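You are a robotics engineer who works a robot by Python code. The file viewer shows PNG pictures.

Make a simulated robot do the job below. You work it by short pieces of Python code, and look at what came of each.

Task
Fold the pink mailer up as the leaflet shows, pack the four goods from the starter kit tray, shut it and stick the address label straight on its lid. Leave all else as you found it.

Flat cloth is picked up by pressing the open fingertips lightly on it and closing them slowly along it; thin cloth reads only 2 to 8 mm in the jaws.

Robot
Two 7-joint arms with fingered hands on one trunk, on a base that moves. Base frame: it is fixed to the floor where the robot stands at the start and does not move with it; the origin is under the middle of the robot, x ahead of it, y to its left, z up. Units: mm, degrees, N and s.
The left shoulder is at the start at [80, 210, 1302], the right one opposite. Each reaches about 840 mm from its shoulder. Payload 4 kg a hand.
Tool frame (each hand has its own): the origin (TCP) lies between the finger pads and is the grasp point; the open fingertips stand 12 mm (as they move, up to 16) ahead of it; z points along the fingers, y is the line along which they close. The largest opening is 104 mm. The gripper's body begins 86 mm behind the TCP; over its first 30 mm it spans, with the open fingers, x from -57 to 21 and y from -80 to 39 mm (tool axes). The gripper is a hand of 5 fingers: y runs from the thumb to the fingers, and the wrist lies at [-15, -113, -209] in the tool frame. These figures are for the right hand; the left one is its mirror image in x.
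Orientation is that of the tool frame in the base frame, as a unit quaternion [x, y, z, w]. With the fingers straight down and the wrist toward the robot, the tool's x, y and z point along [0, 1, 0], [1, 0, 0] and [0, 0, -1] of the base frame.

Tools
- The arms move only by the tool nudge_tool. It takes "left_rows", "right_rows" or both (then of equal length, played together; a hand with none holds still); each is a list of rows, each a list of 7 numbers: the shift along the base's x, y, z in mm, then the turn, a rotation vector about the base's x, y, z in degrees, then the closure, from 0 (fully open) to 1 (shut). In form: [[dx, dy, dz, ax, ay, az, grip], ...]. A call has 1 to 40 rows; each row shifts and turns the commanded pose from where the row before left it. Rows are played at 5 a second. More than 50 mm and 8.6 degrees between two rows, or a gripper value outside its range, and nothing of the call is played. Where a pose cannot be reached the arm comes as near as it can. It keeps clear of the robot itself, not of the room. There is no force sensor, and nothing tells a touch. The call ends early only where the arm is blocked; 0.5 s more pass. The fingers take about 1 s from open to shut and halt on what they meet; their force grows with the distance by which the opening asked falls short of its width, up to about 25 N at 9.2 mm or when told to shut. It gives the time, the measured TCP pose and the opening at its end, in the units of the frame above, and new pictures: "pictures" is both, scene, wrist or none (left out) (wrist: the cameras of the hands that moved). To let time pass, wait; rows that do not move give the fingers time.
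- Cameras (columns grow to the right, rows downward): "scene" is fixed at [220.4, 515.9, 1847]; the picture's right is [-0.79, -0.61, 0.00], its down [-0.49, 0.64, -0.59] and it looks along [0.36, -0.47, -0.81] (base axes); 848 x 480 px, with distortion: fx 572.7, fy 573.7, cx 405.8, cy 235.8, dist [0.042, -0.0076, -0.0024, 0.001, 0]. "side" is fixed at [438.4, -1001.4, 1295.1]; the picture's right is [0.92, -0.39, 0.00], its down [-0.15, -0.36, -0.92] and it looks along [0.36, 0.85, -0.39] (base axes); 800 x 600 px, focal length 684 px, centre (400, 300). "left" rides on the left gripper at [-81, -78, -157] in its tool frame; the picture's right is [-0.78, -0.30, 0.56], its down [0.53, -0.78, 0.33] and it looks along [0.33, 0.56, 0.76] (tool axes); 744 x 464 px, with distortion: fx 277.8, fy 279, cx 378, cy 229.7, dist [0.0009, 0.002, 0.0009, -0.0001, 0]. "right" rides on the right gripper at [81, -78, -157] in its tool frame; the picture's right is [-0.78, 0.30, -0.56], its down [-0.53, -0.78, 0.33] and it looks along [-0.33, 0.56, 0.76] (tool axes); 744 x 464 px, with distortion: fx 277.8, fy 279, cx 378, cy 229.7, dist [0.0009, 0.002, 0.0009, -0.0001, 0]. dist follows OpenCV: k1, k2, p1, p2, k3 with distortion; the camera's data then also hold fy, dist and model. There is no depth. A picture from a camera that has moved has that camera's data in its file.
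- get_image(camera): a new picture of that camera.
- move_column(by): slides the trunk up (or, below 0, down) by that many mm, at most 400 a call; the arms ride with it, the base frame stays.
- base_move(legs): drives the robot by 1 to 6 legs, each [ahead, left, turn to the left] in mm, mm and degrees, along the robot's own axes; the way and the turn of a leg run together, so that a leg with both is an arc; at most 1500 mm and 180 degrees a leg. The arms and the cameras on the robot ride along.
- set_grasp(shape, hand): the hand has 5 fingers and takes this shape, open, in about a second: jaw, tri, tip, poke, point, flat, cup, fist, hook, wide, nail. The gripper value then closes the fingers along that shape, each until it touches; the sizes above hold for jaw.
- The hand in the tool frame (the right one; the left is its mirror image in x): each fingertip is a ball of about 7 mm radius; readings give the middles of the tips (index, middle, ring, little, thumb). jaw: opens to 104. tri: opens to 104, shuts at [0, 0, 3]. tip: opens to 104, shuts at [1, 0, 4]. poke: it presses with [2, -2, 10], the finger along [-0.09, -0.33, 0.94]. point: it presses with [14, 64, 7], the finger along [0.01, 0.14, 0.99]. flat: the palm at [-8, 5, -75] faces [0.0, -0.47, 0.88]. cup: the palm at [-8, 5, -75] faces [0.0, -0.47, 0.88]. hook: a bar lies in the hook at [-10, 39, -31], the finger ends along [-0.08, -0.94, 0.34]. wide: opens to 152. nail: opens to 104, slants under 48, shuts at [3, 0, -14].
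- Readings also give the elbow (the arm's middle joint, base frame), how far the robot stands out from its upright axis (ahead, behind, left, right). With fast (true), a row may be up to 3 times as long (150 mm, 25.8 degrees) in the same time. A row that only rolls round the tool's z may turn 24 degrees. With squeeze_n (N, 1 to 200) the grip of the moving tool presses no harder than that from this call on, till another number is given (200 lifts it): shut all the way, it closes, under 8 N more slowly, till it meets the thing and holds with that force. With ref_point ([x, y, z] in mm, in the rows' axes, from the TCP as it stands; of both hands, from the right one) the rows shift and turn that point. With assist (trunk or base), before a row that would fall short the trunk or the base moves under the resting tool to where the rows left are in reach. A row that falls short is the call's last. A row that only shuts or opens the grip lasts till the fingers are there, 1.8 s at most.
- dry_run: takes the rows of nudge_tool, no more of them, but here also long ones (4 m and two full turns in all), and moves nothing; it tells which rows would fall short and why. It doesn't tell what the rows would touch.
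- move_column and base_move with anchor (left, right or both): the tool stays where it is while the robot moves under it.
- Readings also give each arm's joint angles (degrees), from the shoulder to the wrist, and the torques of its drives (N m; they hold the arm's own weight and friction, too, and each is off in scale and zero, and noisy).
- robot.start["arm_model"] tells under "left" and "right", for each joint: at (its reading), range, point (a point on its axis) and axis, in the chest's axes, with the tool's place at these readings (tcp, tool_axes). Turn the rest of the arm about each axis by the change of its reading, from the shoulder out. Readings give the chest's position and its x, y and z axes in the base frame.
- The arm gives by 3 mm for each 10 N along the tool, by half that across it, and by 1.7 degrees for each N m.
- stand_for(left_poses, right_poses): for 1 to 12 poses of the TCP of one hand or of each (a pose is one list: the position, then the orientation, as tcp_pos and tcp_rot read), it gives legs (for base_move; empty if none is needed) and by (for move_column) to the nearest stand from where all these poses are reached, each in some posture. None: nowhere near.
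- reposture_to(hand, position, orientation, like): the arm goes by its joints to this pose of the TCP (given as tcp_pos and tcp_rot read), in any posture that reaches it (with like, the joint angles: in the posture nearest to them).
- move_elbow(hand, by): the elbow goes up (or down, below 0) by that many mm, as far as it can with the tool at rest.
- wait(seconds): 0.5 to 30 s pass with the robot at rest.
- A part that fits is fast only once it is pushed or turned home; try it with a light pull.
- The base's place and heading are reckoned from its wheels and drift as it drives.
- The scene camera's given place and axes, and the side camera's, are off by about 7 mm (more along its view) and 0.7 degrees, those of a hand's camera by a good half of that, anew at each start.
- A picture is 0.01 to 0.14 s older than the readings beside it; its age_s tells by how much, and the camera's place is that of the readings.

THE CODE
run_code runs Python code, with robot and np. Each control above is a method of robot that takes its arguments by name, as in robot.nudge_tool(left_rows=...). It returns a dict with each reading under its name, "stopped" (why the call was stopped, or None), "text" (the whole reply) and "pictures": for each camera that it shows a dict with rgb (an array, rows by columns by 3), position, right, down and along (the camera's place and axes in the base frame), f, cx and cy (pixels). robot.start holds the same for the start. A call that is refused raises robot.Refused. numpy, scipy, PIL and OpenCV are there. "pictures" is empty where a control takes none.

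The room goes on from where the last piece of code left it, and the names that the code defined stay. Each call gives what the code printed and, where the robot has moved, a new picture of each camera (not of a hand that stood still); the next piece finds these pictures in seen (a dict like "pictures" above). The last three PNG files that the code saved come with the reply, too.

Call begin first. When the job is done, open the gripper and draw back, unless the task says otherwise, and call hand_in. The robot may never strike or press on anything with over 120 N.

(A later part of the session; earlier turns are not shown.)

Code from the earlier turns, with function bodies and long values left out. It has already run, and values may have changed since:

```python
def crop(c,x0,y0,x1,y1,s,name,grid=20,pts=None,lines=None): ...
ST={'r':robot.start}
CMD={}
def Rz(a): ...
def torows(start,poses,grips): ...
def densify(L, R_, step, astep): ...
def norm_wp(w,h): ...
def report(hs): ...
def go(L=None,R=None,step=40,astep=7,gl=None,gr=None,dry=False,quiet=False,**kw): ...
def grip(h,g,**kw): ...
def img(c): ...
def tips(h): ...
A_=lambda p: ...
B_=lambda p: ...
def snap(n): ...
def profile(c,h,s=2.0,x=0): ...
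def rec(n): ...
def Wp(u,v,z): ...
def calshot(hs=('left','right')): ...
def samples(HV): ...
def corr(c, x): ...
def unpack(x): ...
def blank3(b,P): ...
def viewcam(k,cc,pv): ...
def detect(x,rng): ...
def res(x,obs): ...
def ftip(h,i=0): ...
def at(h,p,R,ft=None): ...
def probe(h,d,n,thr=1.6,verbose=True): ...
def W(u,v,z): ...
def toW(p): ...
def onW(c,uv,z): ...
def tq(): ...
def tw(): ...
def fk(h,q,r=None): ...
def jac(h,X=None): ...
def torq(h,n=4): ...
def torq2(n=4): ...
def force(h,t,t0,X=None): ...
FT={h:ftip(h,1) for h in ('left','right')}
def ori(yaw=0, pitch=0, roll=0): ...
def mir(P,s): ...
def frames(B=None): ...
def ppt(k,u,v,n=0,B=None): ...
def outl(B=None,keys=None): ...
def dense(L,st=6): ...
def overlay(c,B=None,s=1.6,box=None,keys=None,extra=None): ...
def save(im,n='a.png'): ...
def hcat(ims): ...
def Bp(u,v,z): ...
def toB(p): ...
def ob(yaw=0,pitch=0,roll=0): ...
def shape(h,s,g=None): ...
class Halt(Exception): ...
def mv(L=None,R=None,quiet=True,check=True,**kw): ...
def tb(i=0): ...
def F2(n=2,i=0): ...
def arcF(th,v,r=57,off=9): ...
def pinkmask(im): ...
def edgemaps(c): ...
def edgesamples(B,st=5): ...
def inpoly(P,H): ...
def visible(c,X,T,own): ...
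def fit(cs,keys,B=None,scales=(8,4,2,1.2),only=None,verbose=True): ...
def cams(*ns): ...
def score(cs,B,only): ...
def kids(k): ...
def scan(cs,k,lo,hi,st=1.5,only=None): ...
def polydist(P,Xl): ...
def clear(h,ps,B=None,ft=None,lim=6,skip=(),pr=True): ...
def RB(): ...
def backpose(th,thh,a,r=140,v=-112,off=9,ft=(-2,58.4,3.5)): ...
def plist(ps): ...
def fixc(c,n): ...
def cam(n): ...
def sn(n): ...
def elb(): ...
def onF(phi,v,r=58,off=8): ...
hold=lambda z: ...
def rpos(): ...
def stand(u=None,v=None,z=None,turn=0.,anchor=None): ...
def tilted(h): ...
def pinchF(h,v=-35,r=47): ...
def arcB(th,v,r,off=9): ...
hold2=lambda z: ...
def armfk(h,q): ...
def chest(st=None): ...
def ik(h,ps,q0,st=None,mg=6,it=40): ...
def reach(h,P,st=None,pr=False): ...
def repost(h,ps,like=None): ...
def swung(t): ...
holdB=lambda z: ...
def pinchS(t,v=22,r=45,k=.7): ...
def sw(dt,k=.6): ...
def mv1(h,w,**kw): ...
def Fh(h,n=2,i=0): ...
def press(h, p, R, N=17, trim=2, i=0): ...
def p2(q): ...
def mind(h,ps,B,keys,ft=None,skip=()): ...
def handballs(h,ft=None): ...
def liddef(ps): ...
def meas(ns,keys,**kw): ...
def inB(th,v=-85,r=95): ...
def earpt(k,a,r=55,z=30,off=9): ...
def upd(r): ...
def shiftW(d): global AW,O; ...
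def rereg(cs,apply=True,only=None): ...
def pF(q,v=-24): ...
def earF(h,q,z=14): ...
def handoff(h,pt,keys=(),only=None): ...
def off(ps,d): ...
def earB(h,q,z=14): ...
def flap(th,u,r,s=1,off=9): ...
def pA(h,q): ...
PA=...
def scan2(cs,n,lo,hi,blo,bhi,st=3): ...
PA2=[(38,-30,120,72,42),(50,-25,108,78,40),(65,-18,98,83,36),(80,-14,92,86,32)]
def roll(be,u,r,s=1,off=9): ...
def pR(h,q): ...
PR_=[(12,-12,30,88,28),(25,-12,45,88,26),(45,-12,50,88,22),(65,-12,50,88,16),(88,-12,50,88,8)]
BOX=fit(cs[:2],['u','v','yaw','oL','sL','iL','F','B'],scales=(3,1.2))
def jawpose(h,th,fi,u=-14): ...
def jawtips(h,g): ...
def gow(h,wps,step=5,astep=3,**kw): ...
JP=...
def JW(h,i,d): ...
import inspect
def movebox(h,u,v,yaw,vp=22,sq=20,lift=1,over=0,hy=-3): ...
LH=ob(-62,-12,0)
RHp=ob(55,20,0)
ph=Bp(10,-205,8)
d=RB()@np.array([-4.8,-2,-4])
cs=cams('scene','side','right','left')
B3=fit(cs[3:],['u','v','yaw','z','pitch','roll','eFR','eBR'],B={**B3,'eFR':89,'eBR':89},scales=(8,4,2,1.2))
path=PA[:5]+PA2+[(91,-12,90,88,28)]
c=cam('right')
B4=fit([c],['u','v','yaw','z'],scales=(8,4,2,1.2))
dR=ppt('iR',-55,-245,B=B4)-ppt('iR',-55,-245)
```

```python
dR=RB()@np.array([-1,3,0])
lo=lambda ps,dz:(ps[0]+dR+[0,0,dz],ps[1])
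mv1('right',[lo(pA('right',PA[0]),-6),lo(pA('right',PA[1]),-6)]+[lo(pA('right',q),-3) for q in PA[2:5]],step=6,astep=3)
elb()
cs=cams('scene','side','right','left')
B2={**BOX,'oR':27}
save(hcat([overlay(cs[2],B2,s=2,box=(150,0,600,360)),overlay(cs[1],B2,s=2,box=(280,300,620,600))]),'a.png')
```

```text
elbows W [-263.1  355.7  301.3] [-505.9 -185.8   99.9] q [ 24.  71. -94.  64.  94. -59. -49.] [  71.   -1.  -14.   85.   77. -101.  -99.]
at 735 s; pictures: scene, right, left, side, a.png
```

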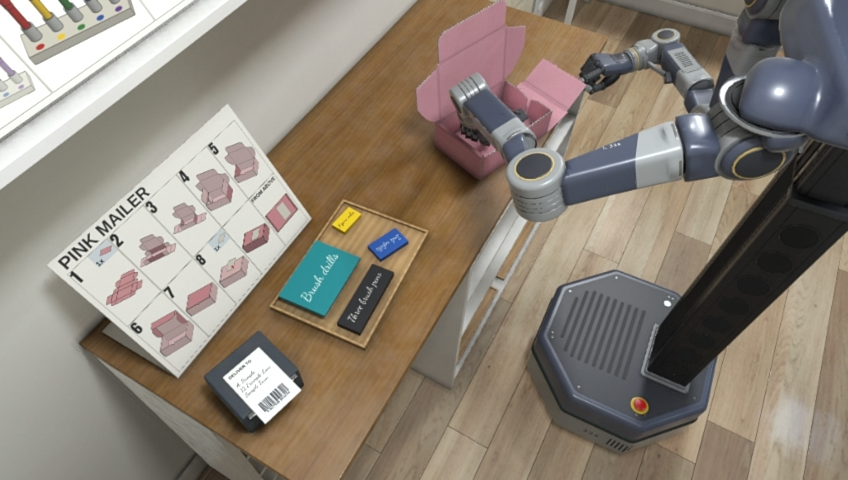

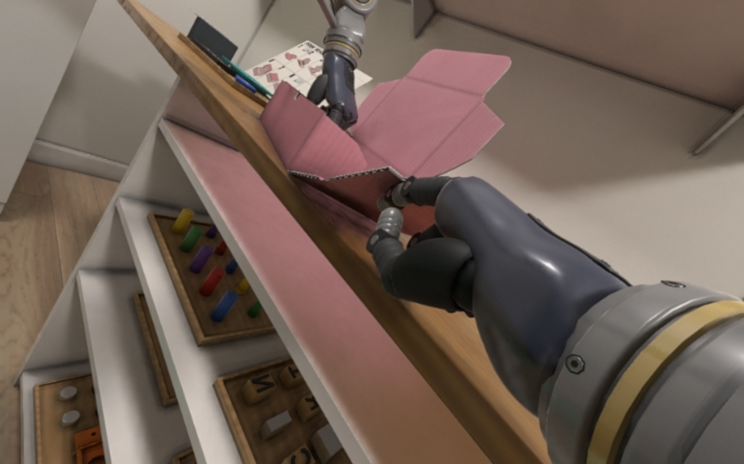

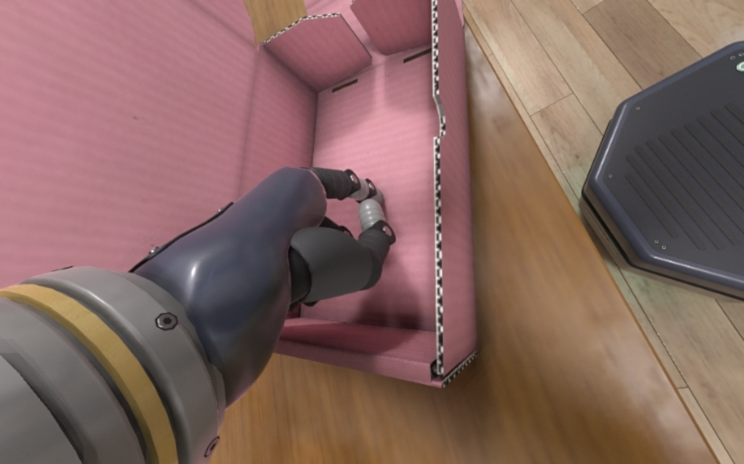

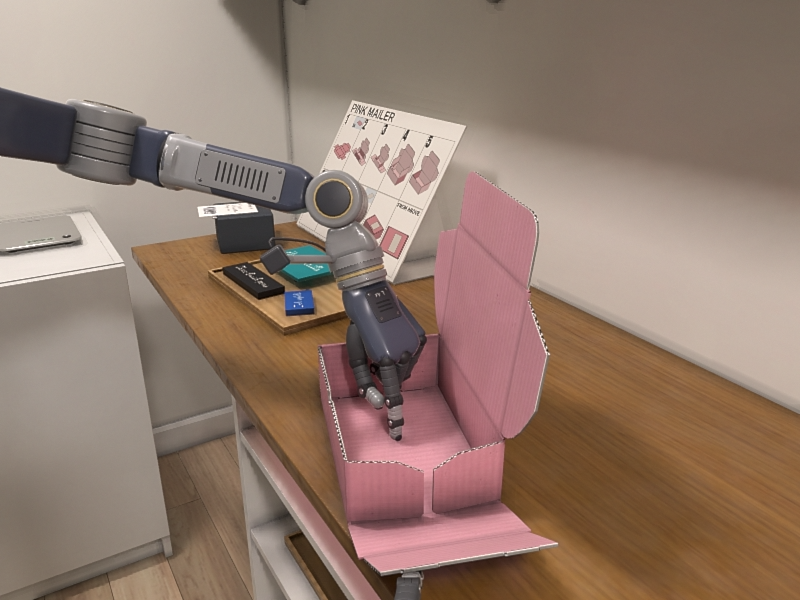

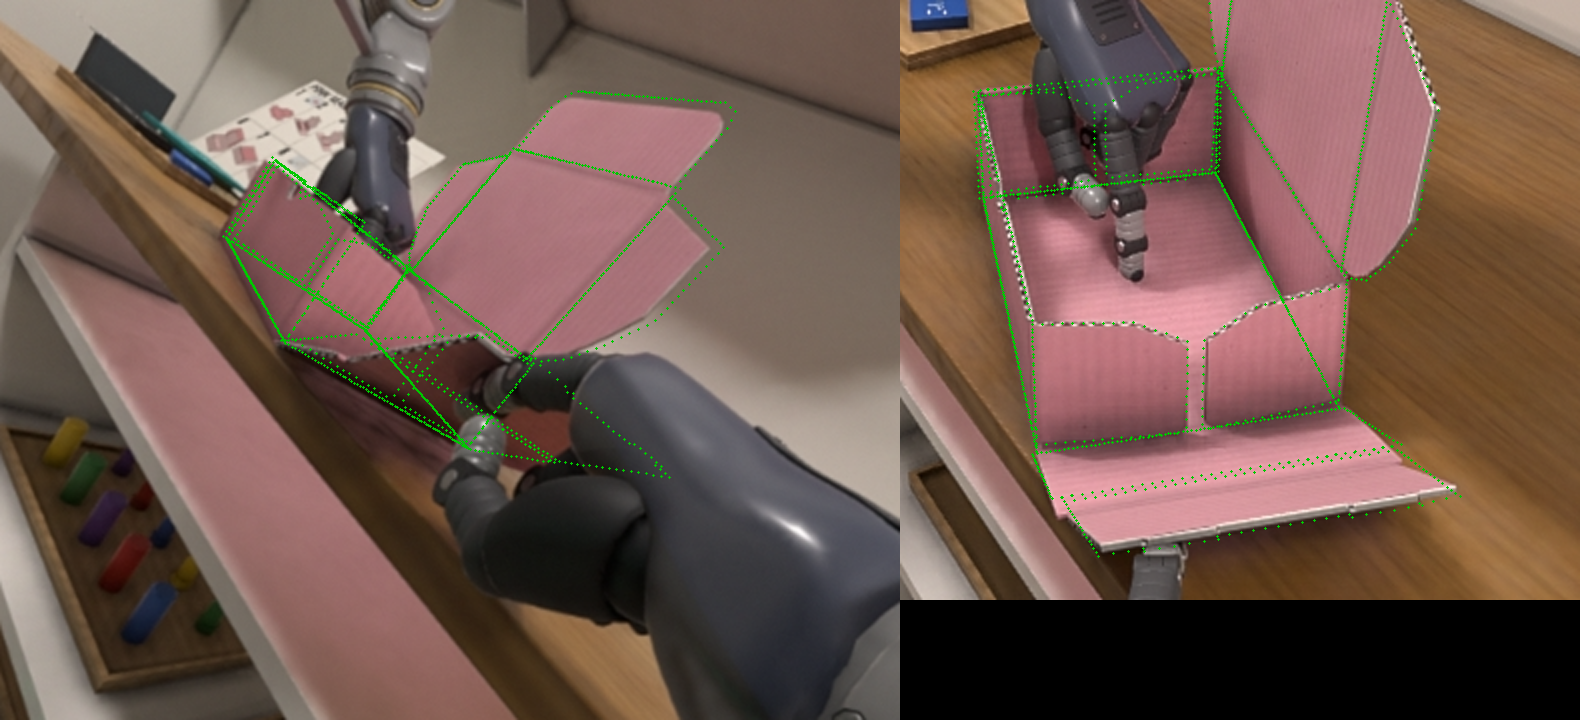

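```python
mv1('right',[lo(pA('right',q),-2) for q in PA2[:3]],step=6,astep=3)
elb()
cs=cams('scene','side','right','left')
B2=fit(cs[:2],['u','v','yaw','F','B','lid'],only=['base','F','B','lid','tuck','wL','wR','oL','sL'],scales=(4,2,1.2))
save(hcat([overlay(cs[3],B2,s=2.5,box=(220,0,520,300),keys=['F','B','base']),overlay(cs[1],B2,s=2.5,box=(280,300,620,600),keys=['F','B','base'])]),'a.png')
```

```text
elbows W [-263.1  355.7  301.3] [-475.6 -245.9  102.2] q [ 24.  71. -94.  64.  95. -59. -49.] [ 58.  11. -24.  86.  78. -97. -86.]
{'u': -57.1, 'v': 0.8, 'yaw': -20.0, 'F': 90.9, 'B': 89.7, 'lid': -7.2} med 0.59 [368, 350]
at 739 s; pictures: scene, right, left, side, a.png
```

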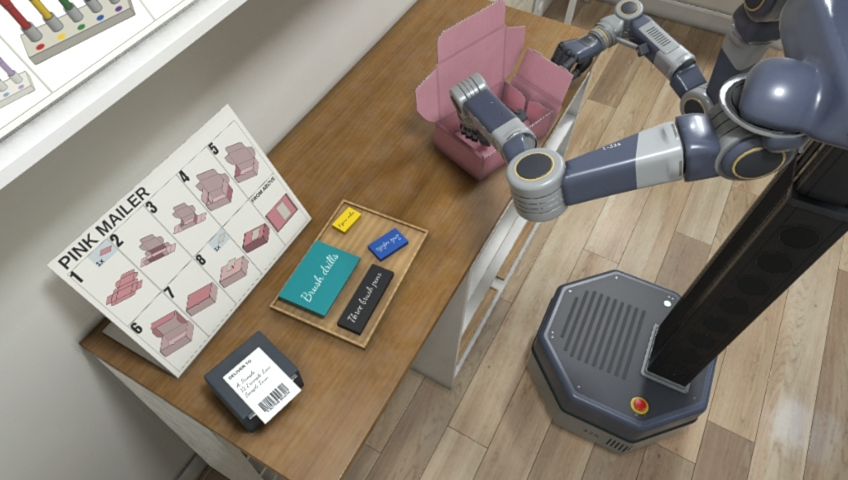

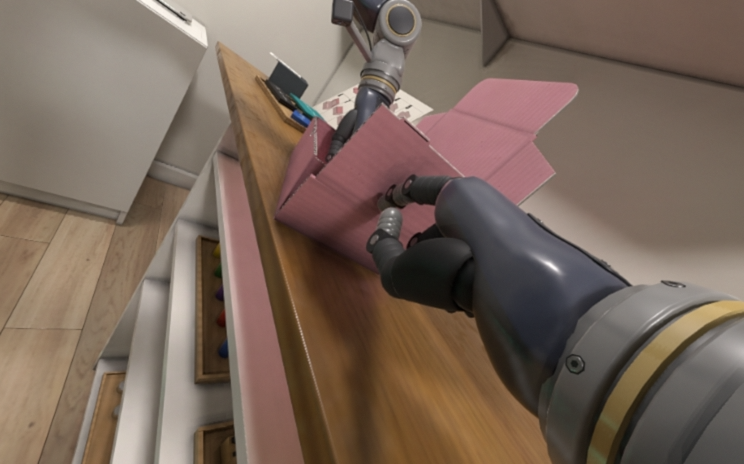

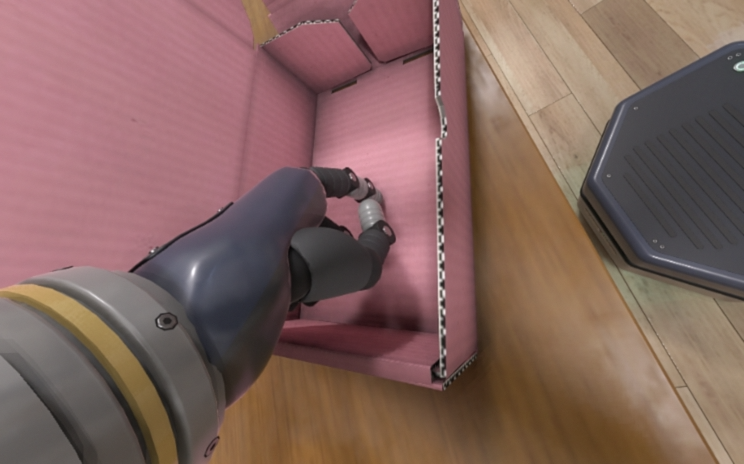

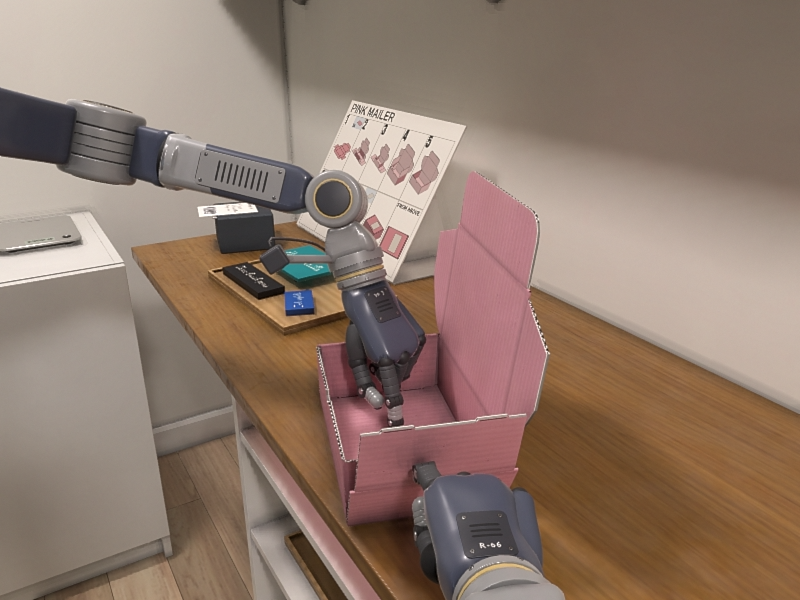

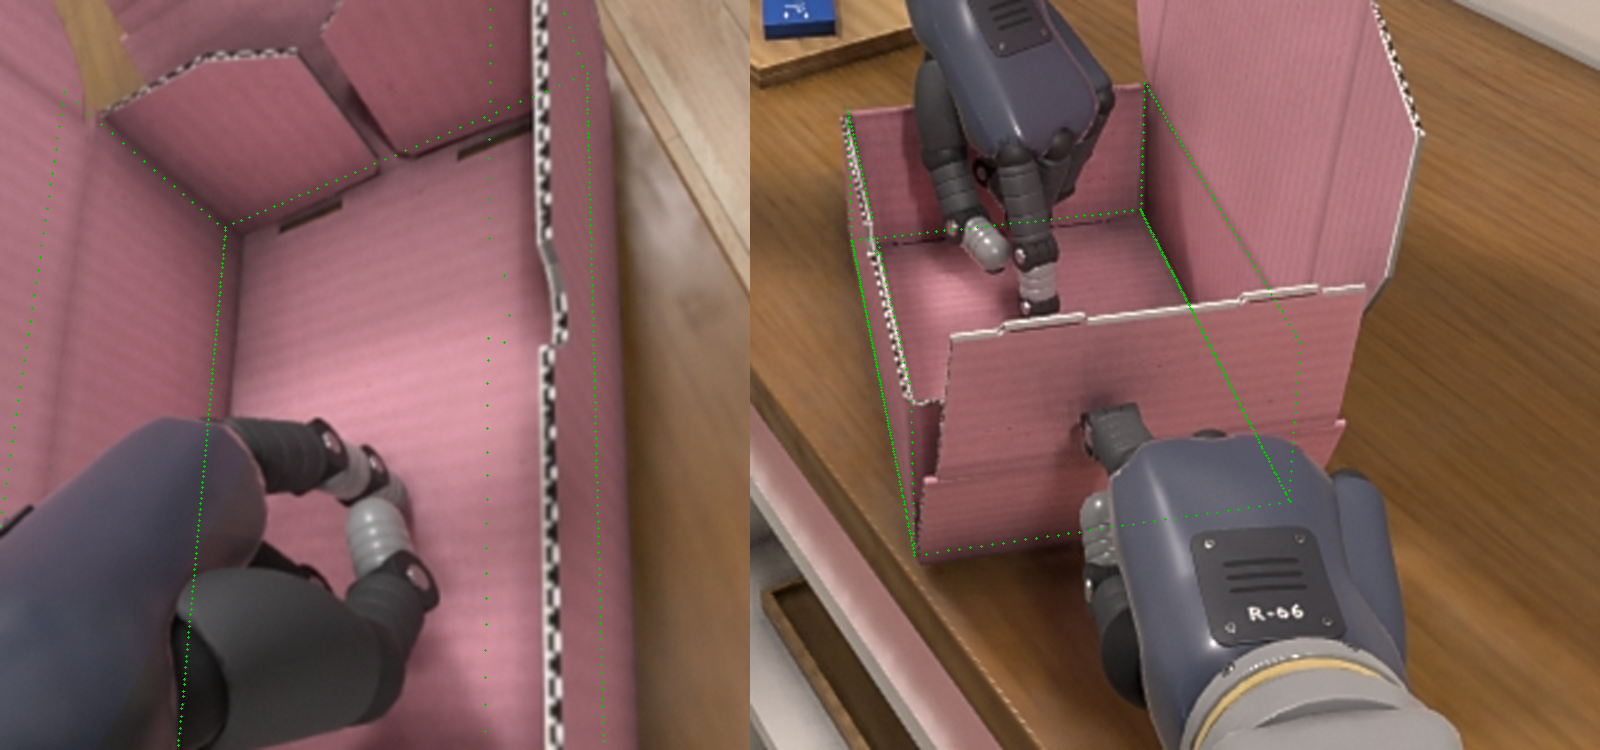

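```python
dR=RB()@np.array([-1,4,0])
mv1('right',[lo(pA('right',q),-2) for q in [PA2[3],(91,-12,90,88,28)]]+[lo(pR('right',q),-1) for q in PR_[:4]],step=6,astep=3)
elb()
cs=cams('scene','side','right','left')
B2={**BOX,'oR':90,'sR':32,'iR':32}
save(hcat([overlay(cs[2],B2,s=2.5,box=(220,50,560,350)),overlay(cs[1],B2,s=2.5,box=(280,300,620,600))]),'a.png')
```

```text
elbows W [-257.4  353.7  302.7] [-417.9 -289.3  120.5] q [ 24.  71. -94.  64.  94. -59. -49.] [ 43.  25. -37.  95.  64. -88. -58.]
at 744 s; pictures: scene, right, left, side, a.png
```

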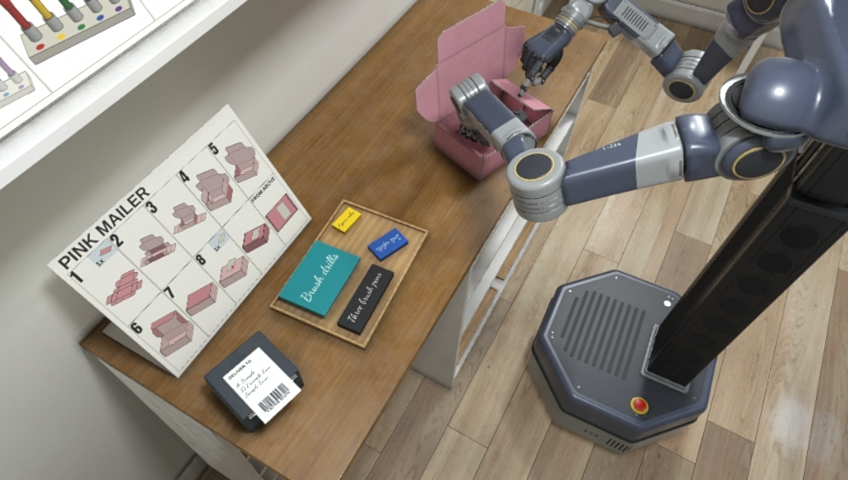

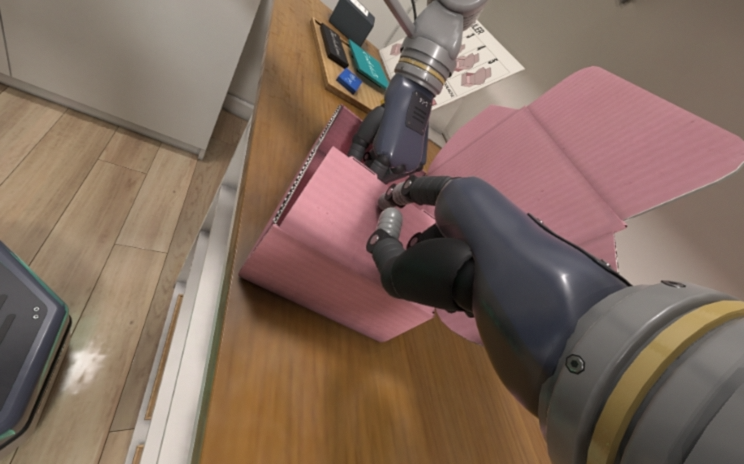

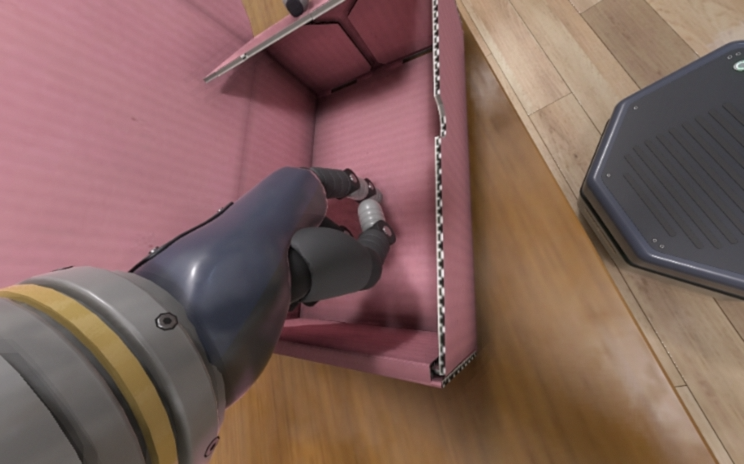

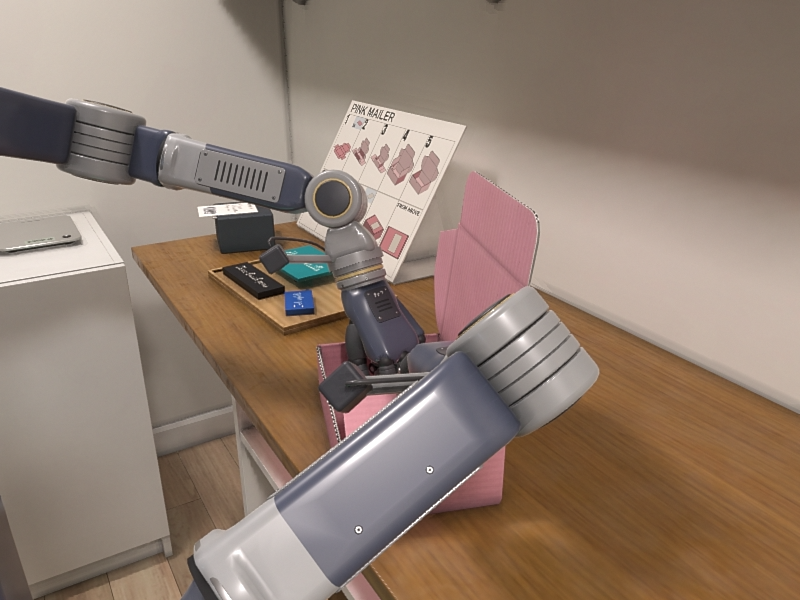

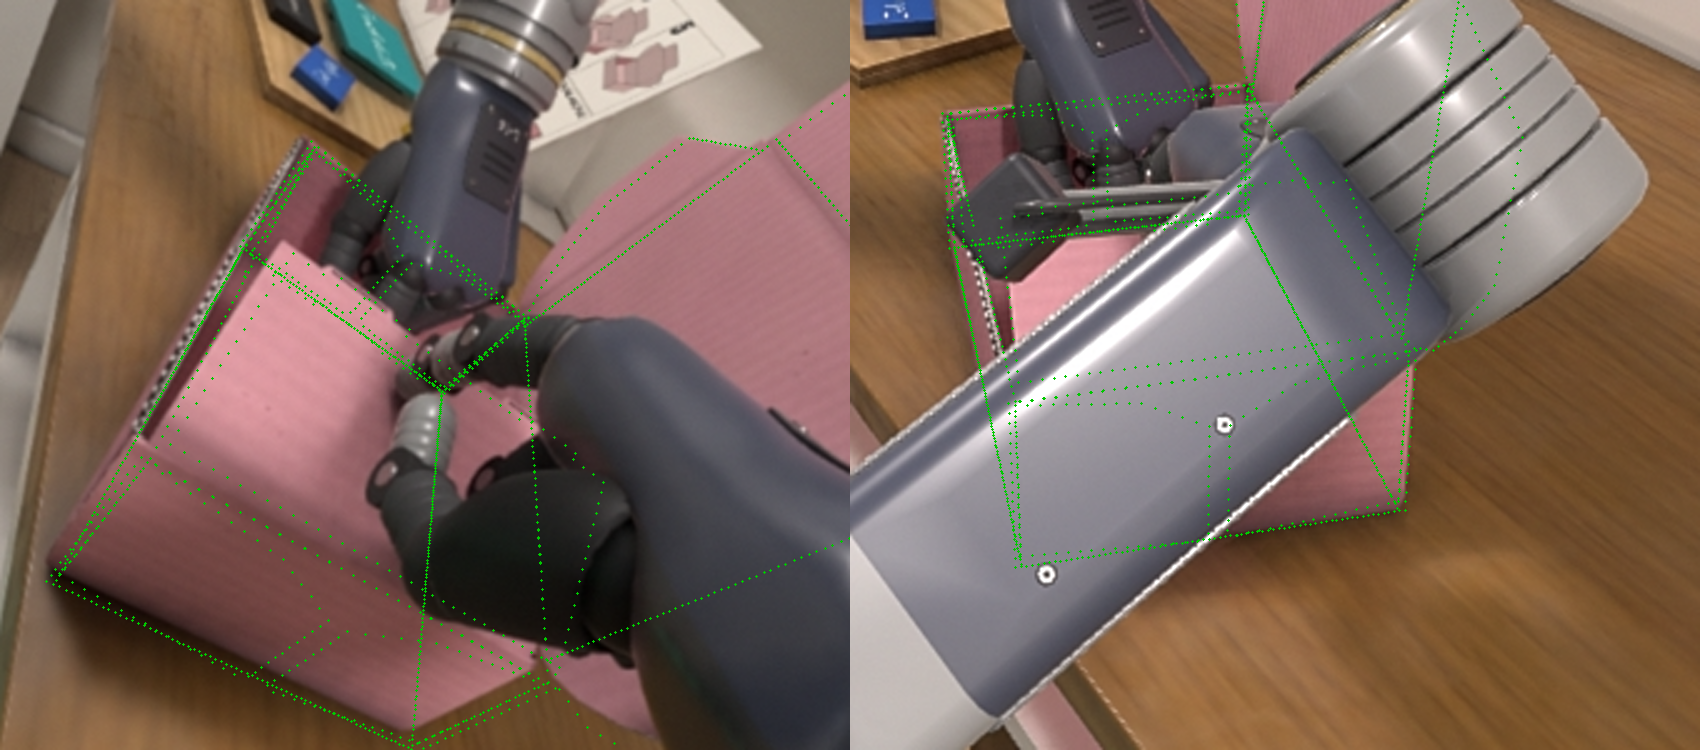

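```python
mv1('right',[lo(pR('right',q),-2) for q in [PR_[4],(100,-12,50,88,5)]],step=5,astep=3)
cs=cams('scene','side','right','left')
crop(cs[3],200,0,500,180,3,'a.png')
print(Fh('left'))
```

```text
[ -1.    0.4 -13.5]
at 746 s; pictures: scene, right, side, a.png
```

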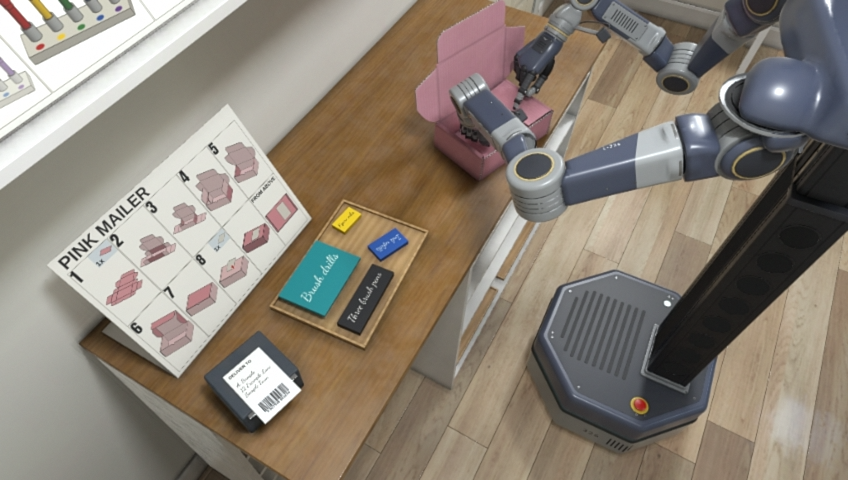

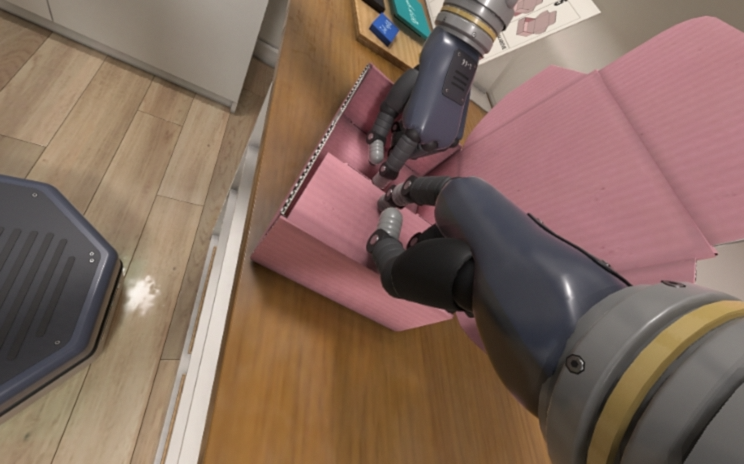

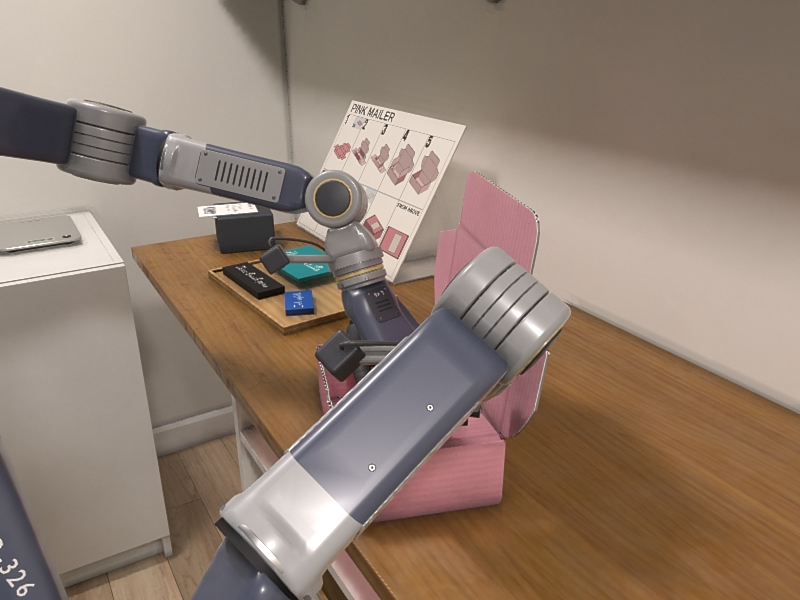

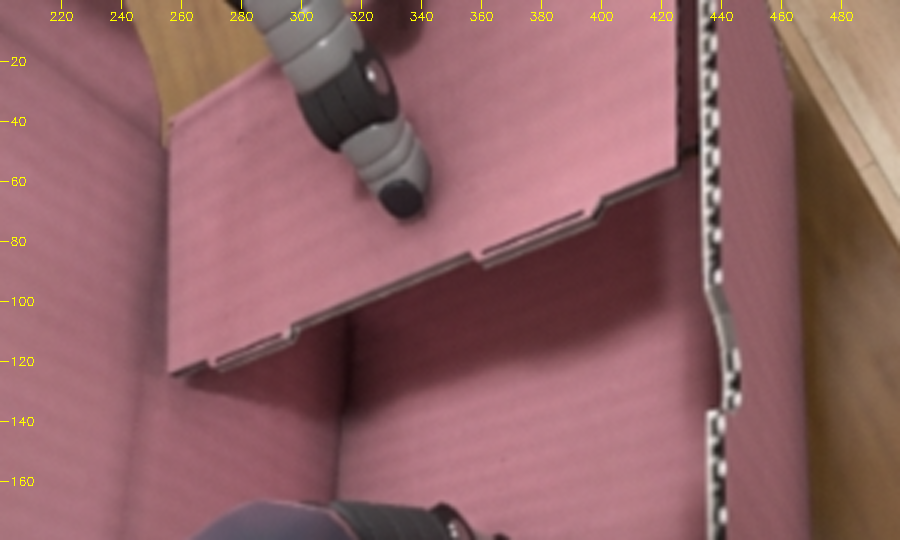

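```python
mv1('right',[lo(pR('right',(114,-12,50,88,2)),-2)],step=5,astep=3)
mv1('right',[lo(pR('right',(90,-12,50,88,6)),0),lo(pR('right',(70,-12,45,88,10)),0),at('right',Bp(-12,-110,135),ob(88,14)),at('right',Bp(-12,-135,175),ob(88,20))],step=8,astep=3)
mv1('right',at('right',Bp(-12,-150,200),ob(88,30)),step=15)
cs=cams('scene','side','right','left')
scan2(cs[:3],'R',50,85,50,95)
B2=dict(BOX)
save(hcat([overlay(cs[2],B2,s=2.5,box=(220,50,560,350)),overlay(cs[0],B2,s=3.5,box=(400,0,620,220))]),'a.png')
elb()
```

```text
[(115, 71, 68), (110, 80, 54), (108, 77, 59), (106, 74, 63)]
elbows W [-263.3  357.1  302.9] [-420.5 -309.2  124.6] q [ 24.  71. -94.  64.  94. -59. -49.] [  54.   28.  -26.   97.   83. -101.  -61.]
at 752 s; pictures: scene, right, side, a.png
```

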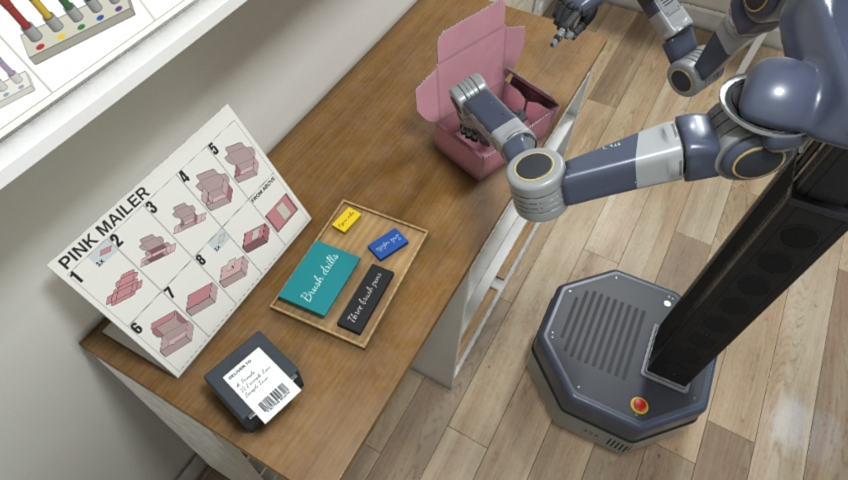

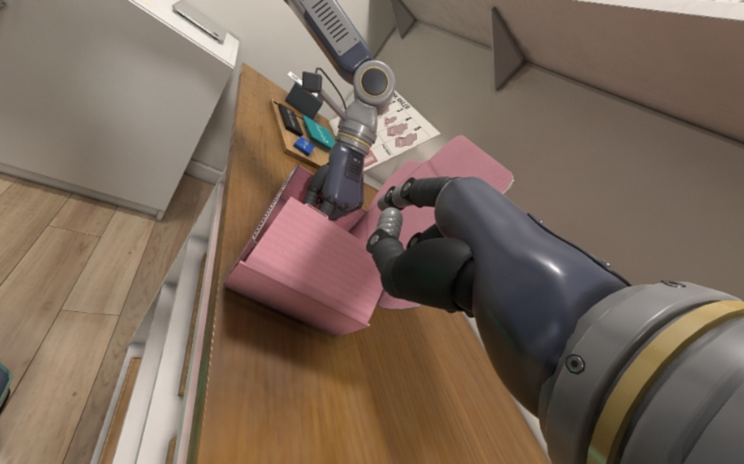

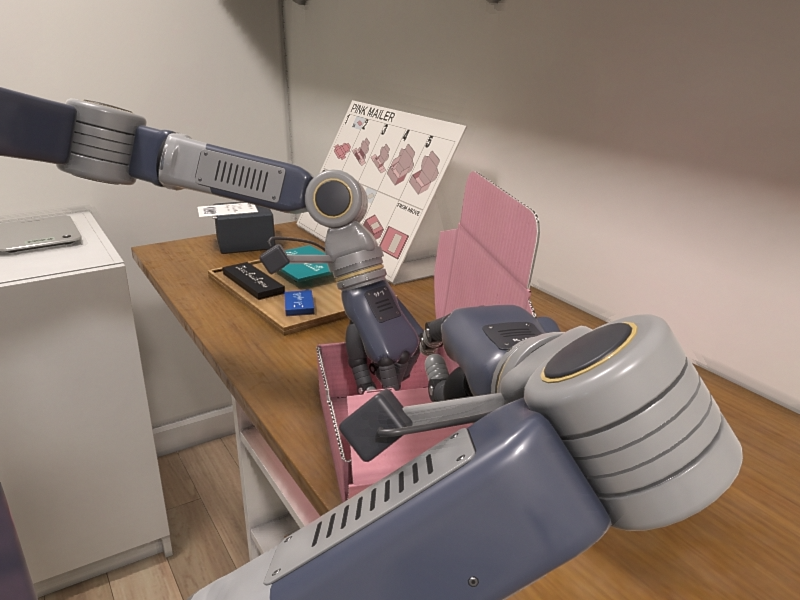

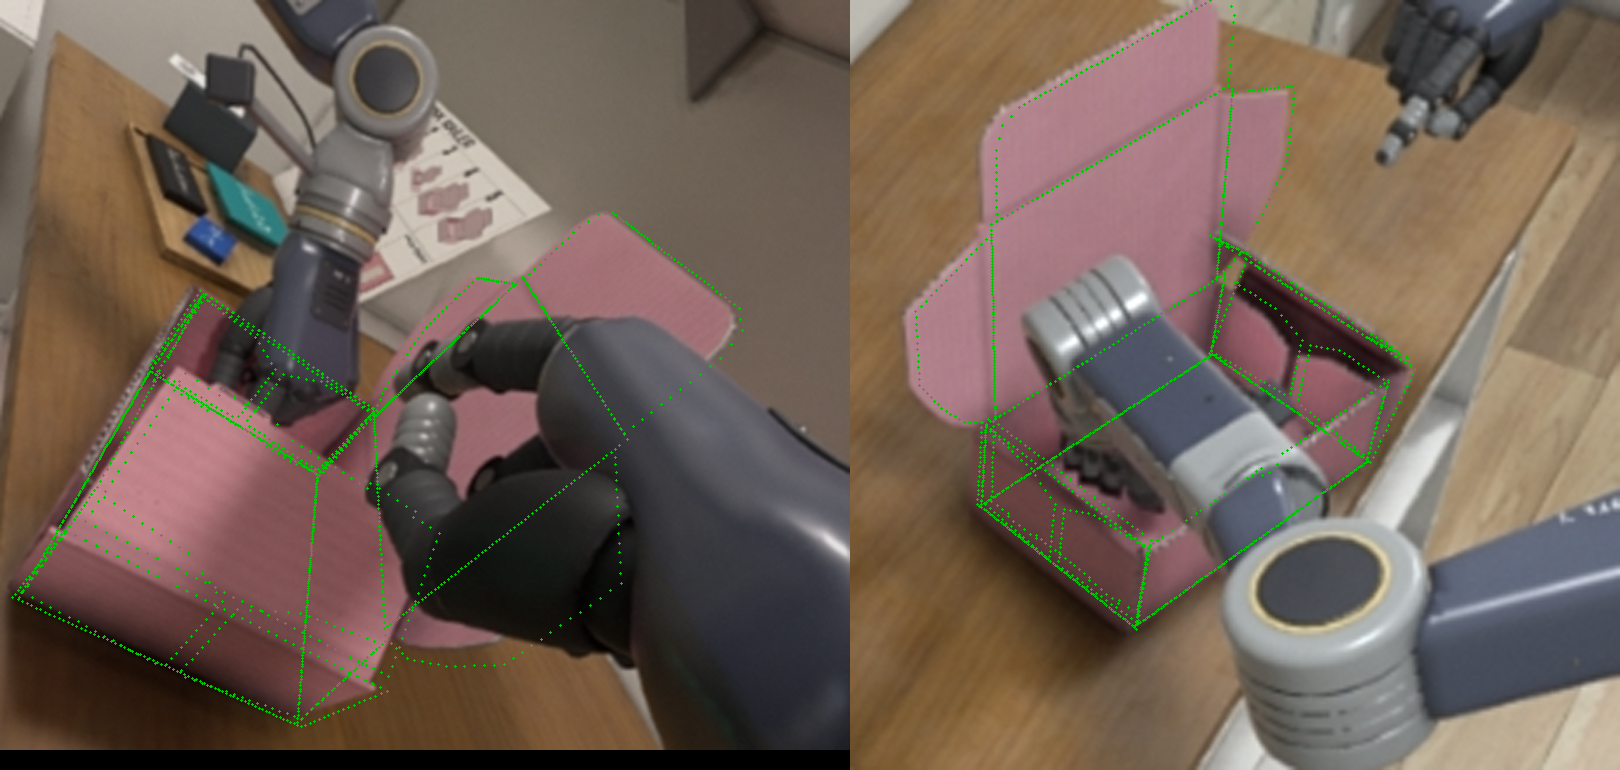

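```python
shape('right','jaw')
ps,g=JW('right',0,dR)
for i in range(10):
    p_,g_=JW('right',i,dR);print(i,round(g_,2),end=' ');clear('right',p_,{**BOX,'oR':JP[i][2],'sR':JP[i][3]/2,'iR':JP[i][3]/2},ft=jawtips('right',g_),lim=2)
gow('right',[((ps[0]+[0,0,25],ps[1]),g),(ps,g)],step=12,astep=4,squeeze_n=20)
elb()
dd=handoff('right',(0,-113),keys=['oR','sR'])
print(toB(tips('right')).round())
```

```text
right jaw 98.1 [[5.8, 59.1, 3.6], [-11.0, 59.1, 3.3], [-26.8, 60.3, -0.1], [-43.2, 57.6, -18.8], [1.5, -59.2, 2.0]]
0 0.11 right clear
1 0.14 right clear
2 0.25 right iR/middleD:-1 iR/indexD:-1
3 0.35 right eFR/thumbD:-7 oR/thumbD:-5 iR/middleD:-4 iR/indexD:-4 iR/ringD:0
4 0.44 right eFR/thumbD:-7 oR/thumbD:-5 iR/middleD:-5 iR/indexD:-5 iR/ringD:-1
5 0.53 right eFR/thumbD:-7 oR/thumbD:-5 iR/middleD:-2 iR/indexD:-2 iR/ringD:1
6 0.64 right eFR/thumbD:-7 oR/thumbD:-5 iR/indexD:2 iR/middleD:2
7 0.77 right eFR/thumbD:-7 oR/thumbD:-5
8 0.85 right eFR/thumbD:-7 oR/thumbD:-5
9 0.92 right eFR/thumbD:-7 oR/thumbD:-5
elbows W [-260.4  358.7  300.7] [-461.4 -253.6  103.9] q [ 24.  71. -94.  64.  94. -59. -49.] [ 51.  14. -23.  84.  96. -96. -83.]
{'u': -60.3, 'v': 4.7, 'yaw': -19.4, 'z': -0.4, 'oR': 68.5, 'sR': 26.1} med 0.89 [343]
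offset right [-4.7  8.6 -1.4]
[[ -20. -129.  163.]
 [  -3. -128.  163.]
 [  13. -132.  165.]
 [  29. -147.  171.]
 [ -14. -196.   77.]]
at 756 s; pictures: scene, right, side
```

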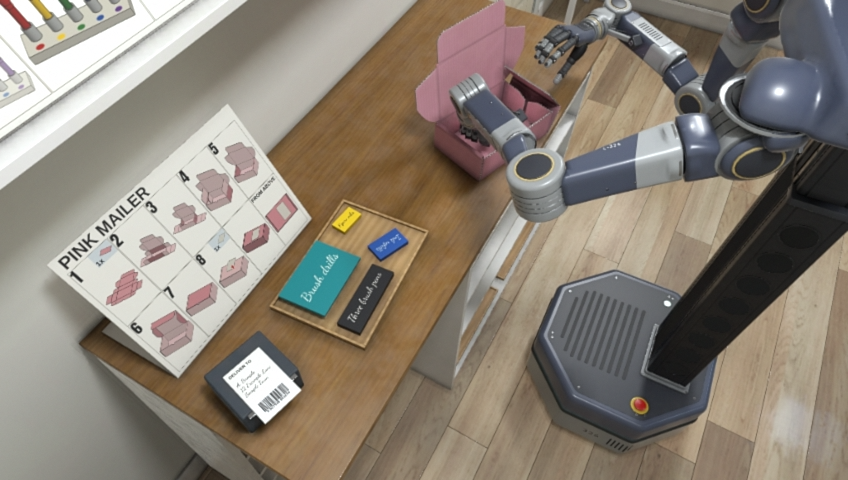

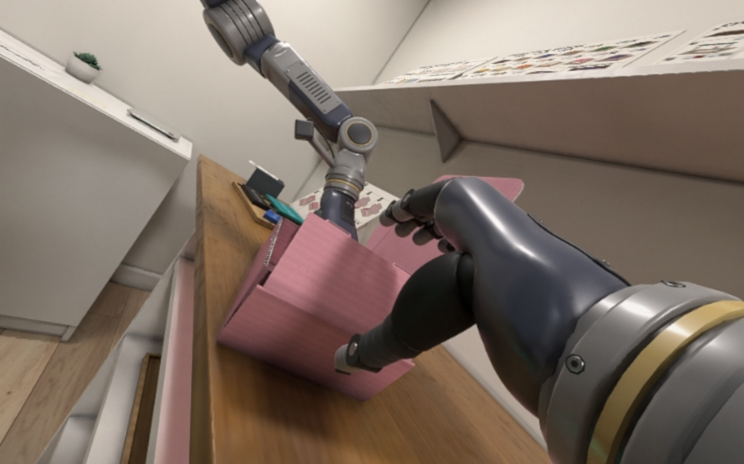

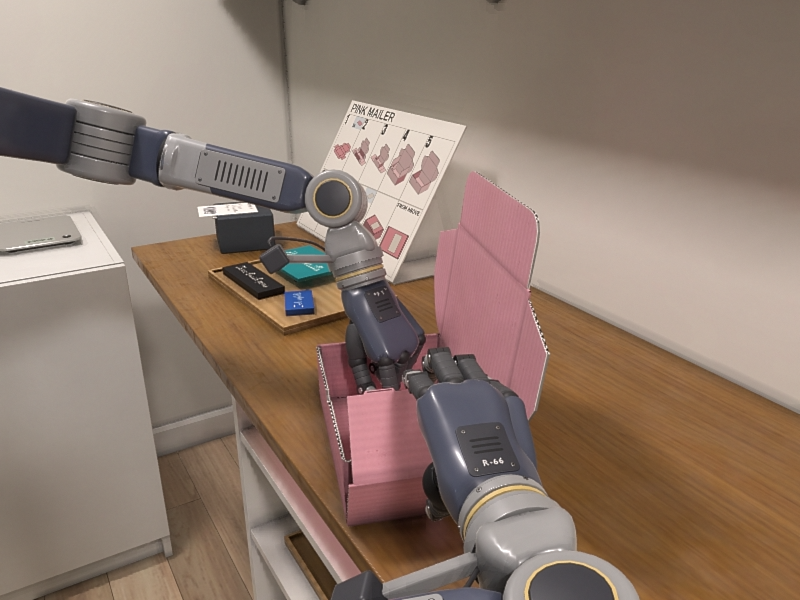

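```python
dR=RB()@np.array([-2,4,0])
gow('right',[JW('right',i,dR) for i in range(1,5)])
print(toB(tips('right')).round(0))
c1=cams('left','right')
gow('right',[JW('right',5,dR)],step=4,astep=2.5)
print(toB(tips('right')).round(0), Fh('left'))
cs=cams('scene','side','right','left')
save(hcat([c1[0]['rgb'][0:200,200:500],cs[3]['rgb'][0:200,200:500]]).repeat(2,0).repeat(2,1),'a.png')
elb()
```

```text
[[ -19.  -51.   85.]
 [  -3.  -51.   85.]
 [  14.  -55.   87.]
 [  29.  -59.   99.]
 [ -15. -119.   51.]]
[[ -19.  -55.   63.]
 [  -3.  -55.   64.]
 [  15.  -60.   65.]
 [  30.  -62.   78.]
 [ -14. -120.   44.]] [ -0.7  -0.4 -13.5]
elbows W [-260.4  358.7  300.7] [-423.1 -274.6  114.4] q [ 24.  71. -94.  64.  94. -59. -49.] [ 39.  21. -38.  92.  62. -82. -61.]
at 764 s; pictures: scene, right, left, side, a.png
```

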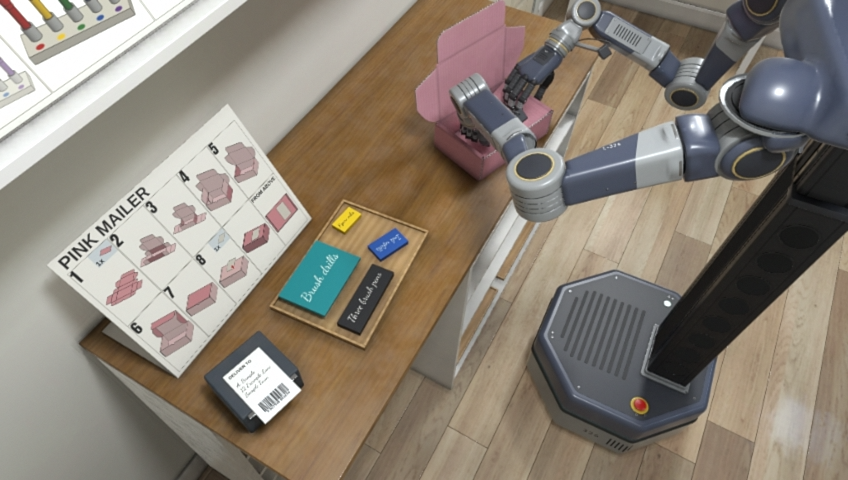

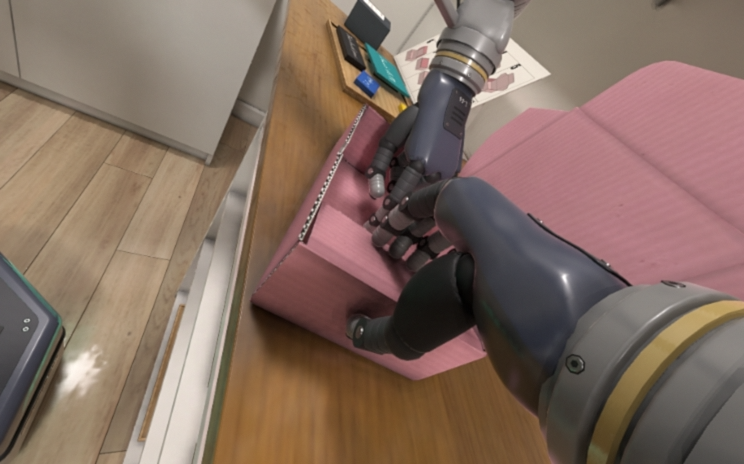

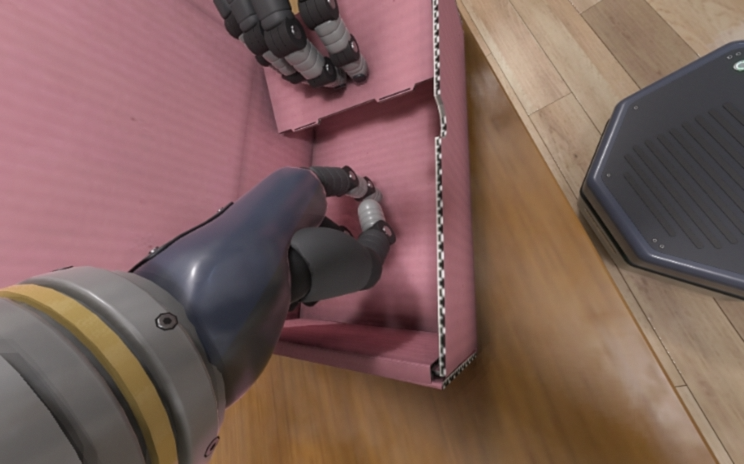

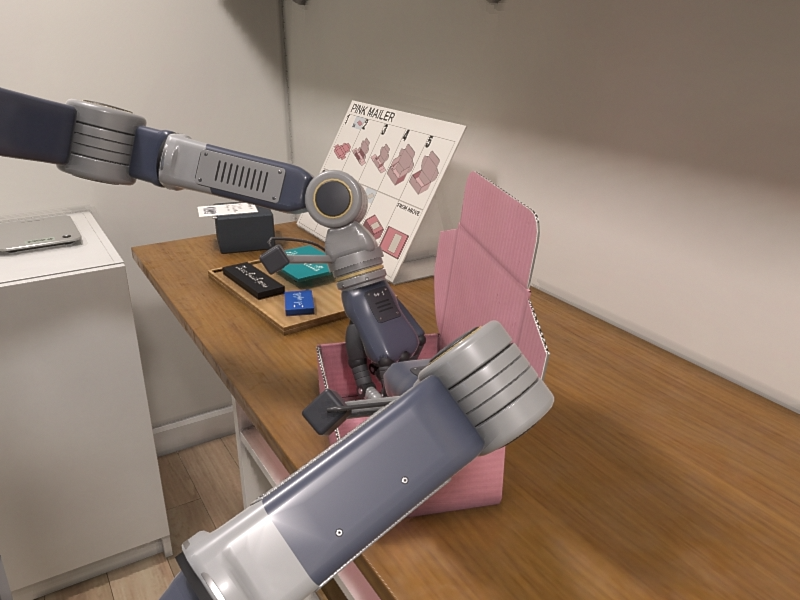

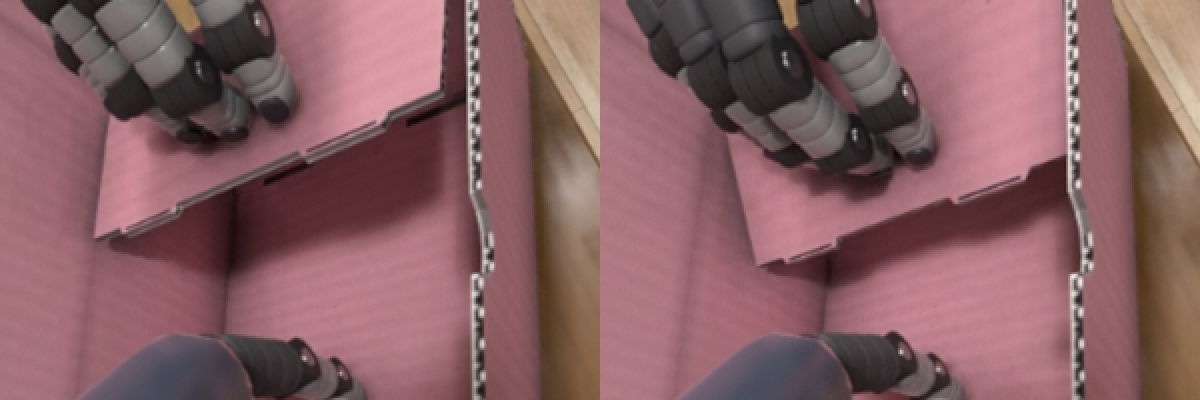

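```python
gow('right',[JW('right',6,dR)],step=4,astep=2.5)
mv1('left',(CMD['left'][0]+[0,0,20],None),step=6)
gow('right',[JW('right',i,dR) for i in range(7,9)],step=3,astep=2)
print(toB(tips('right')).round(0), ST['r']['right_width'])
cs=cams('scene','side','right','left')
crop(cs[3],220,0,470,170,5,'b.png')
```

```text
[[ -19.  -80.   31.]
 [  -3.  -79.   32.]
 [  13.  -80.   35.]
 [  30.  -82.   47.]
 [ -14. -115.   31.]] 24.0
at 769 s; pictures: scene, right, left, side, b.png
```

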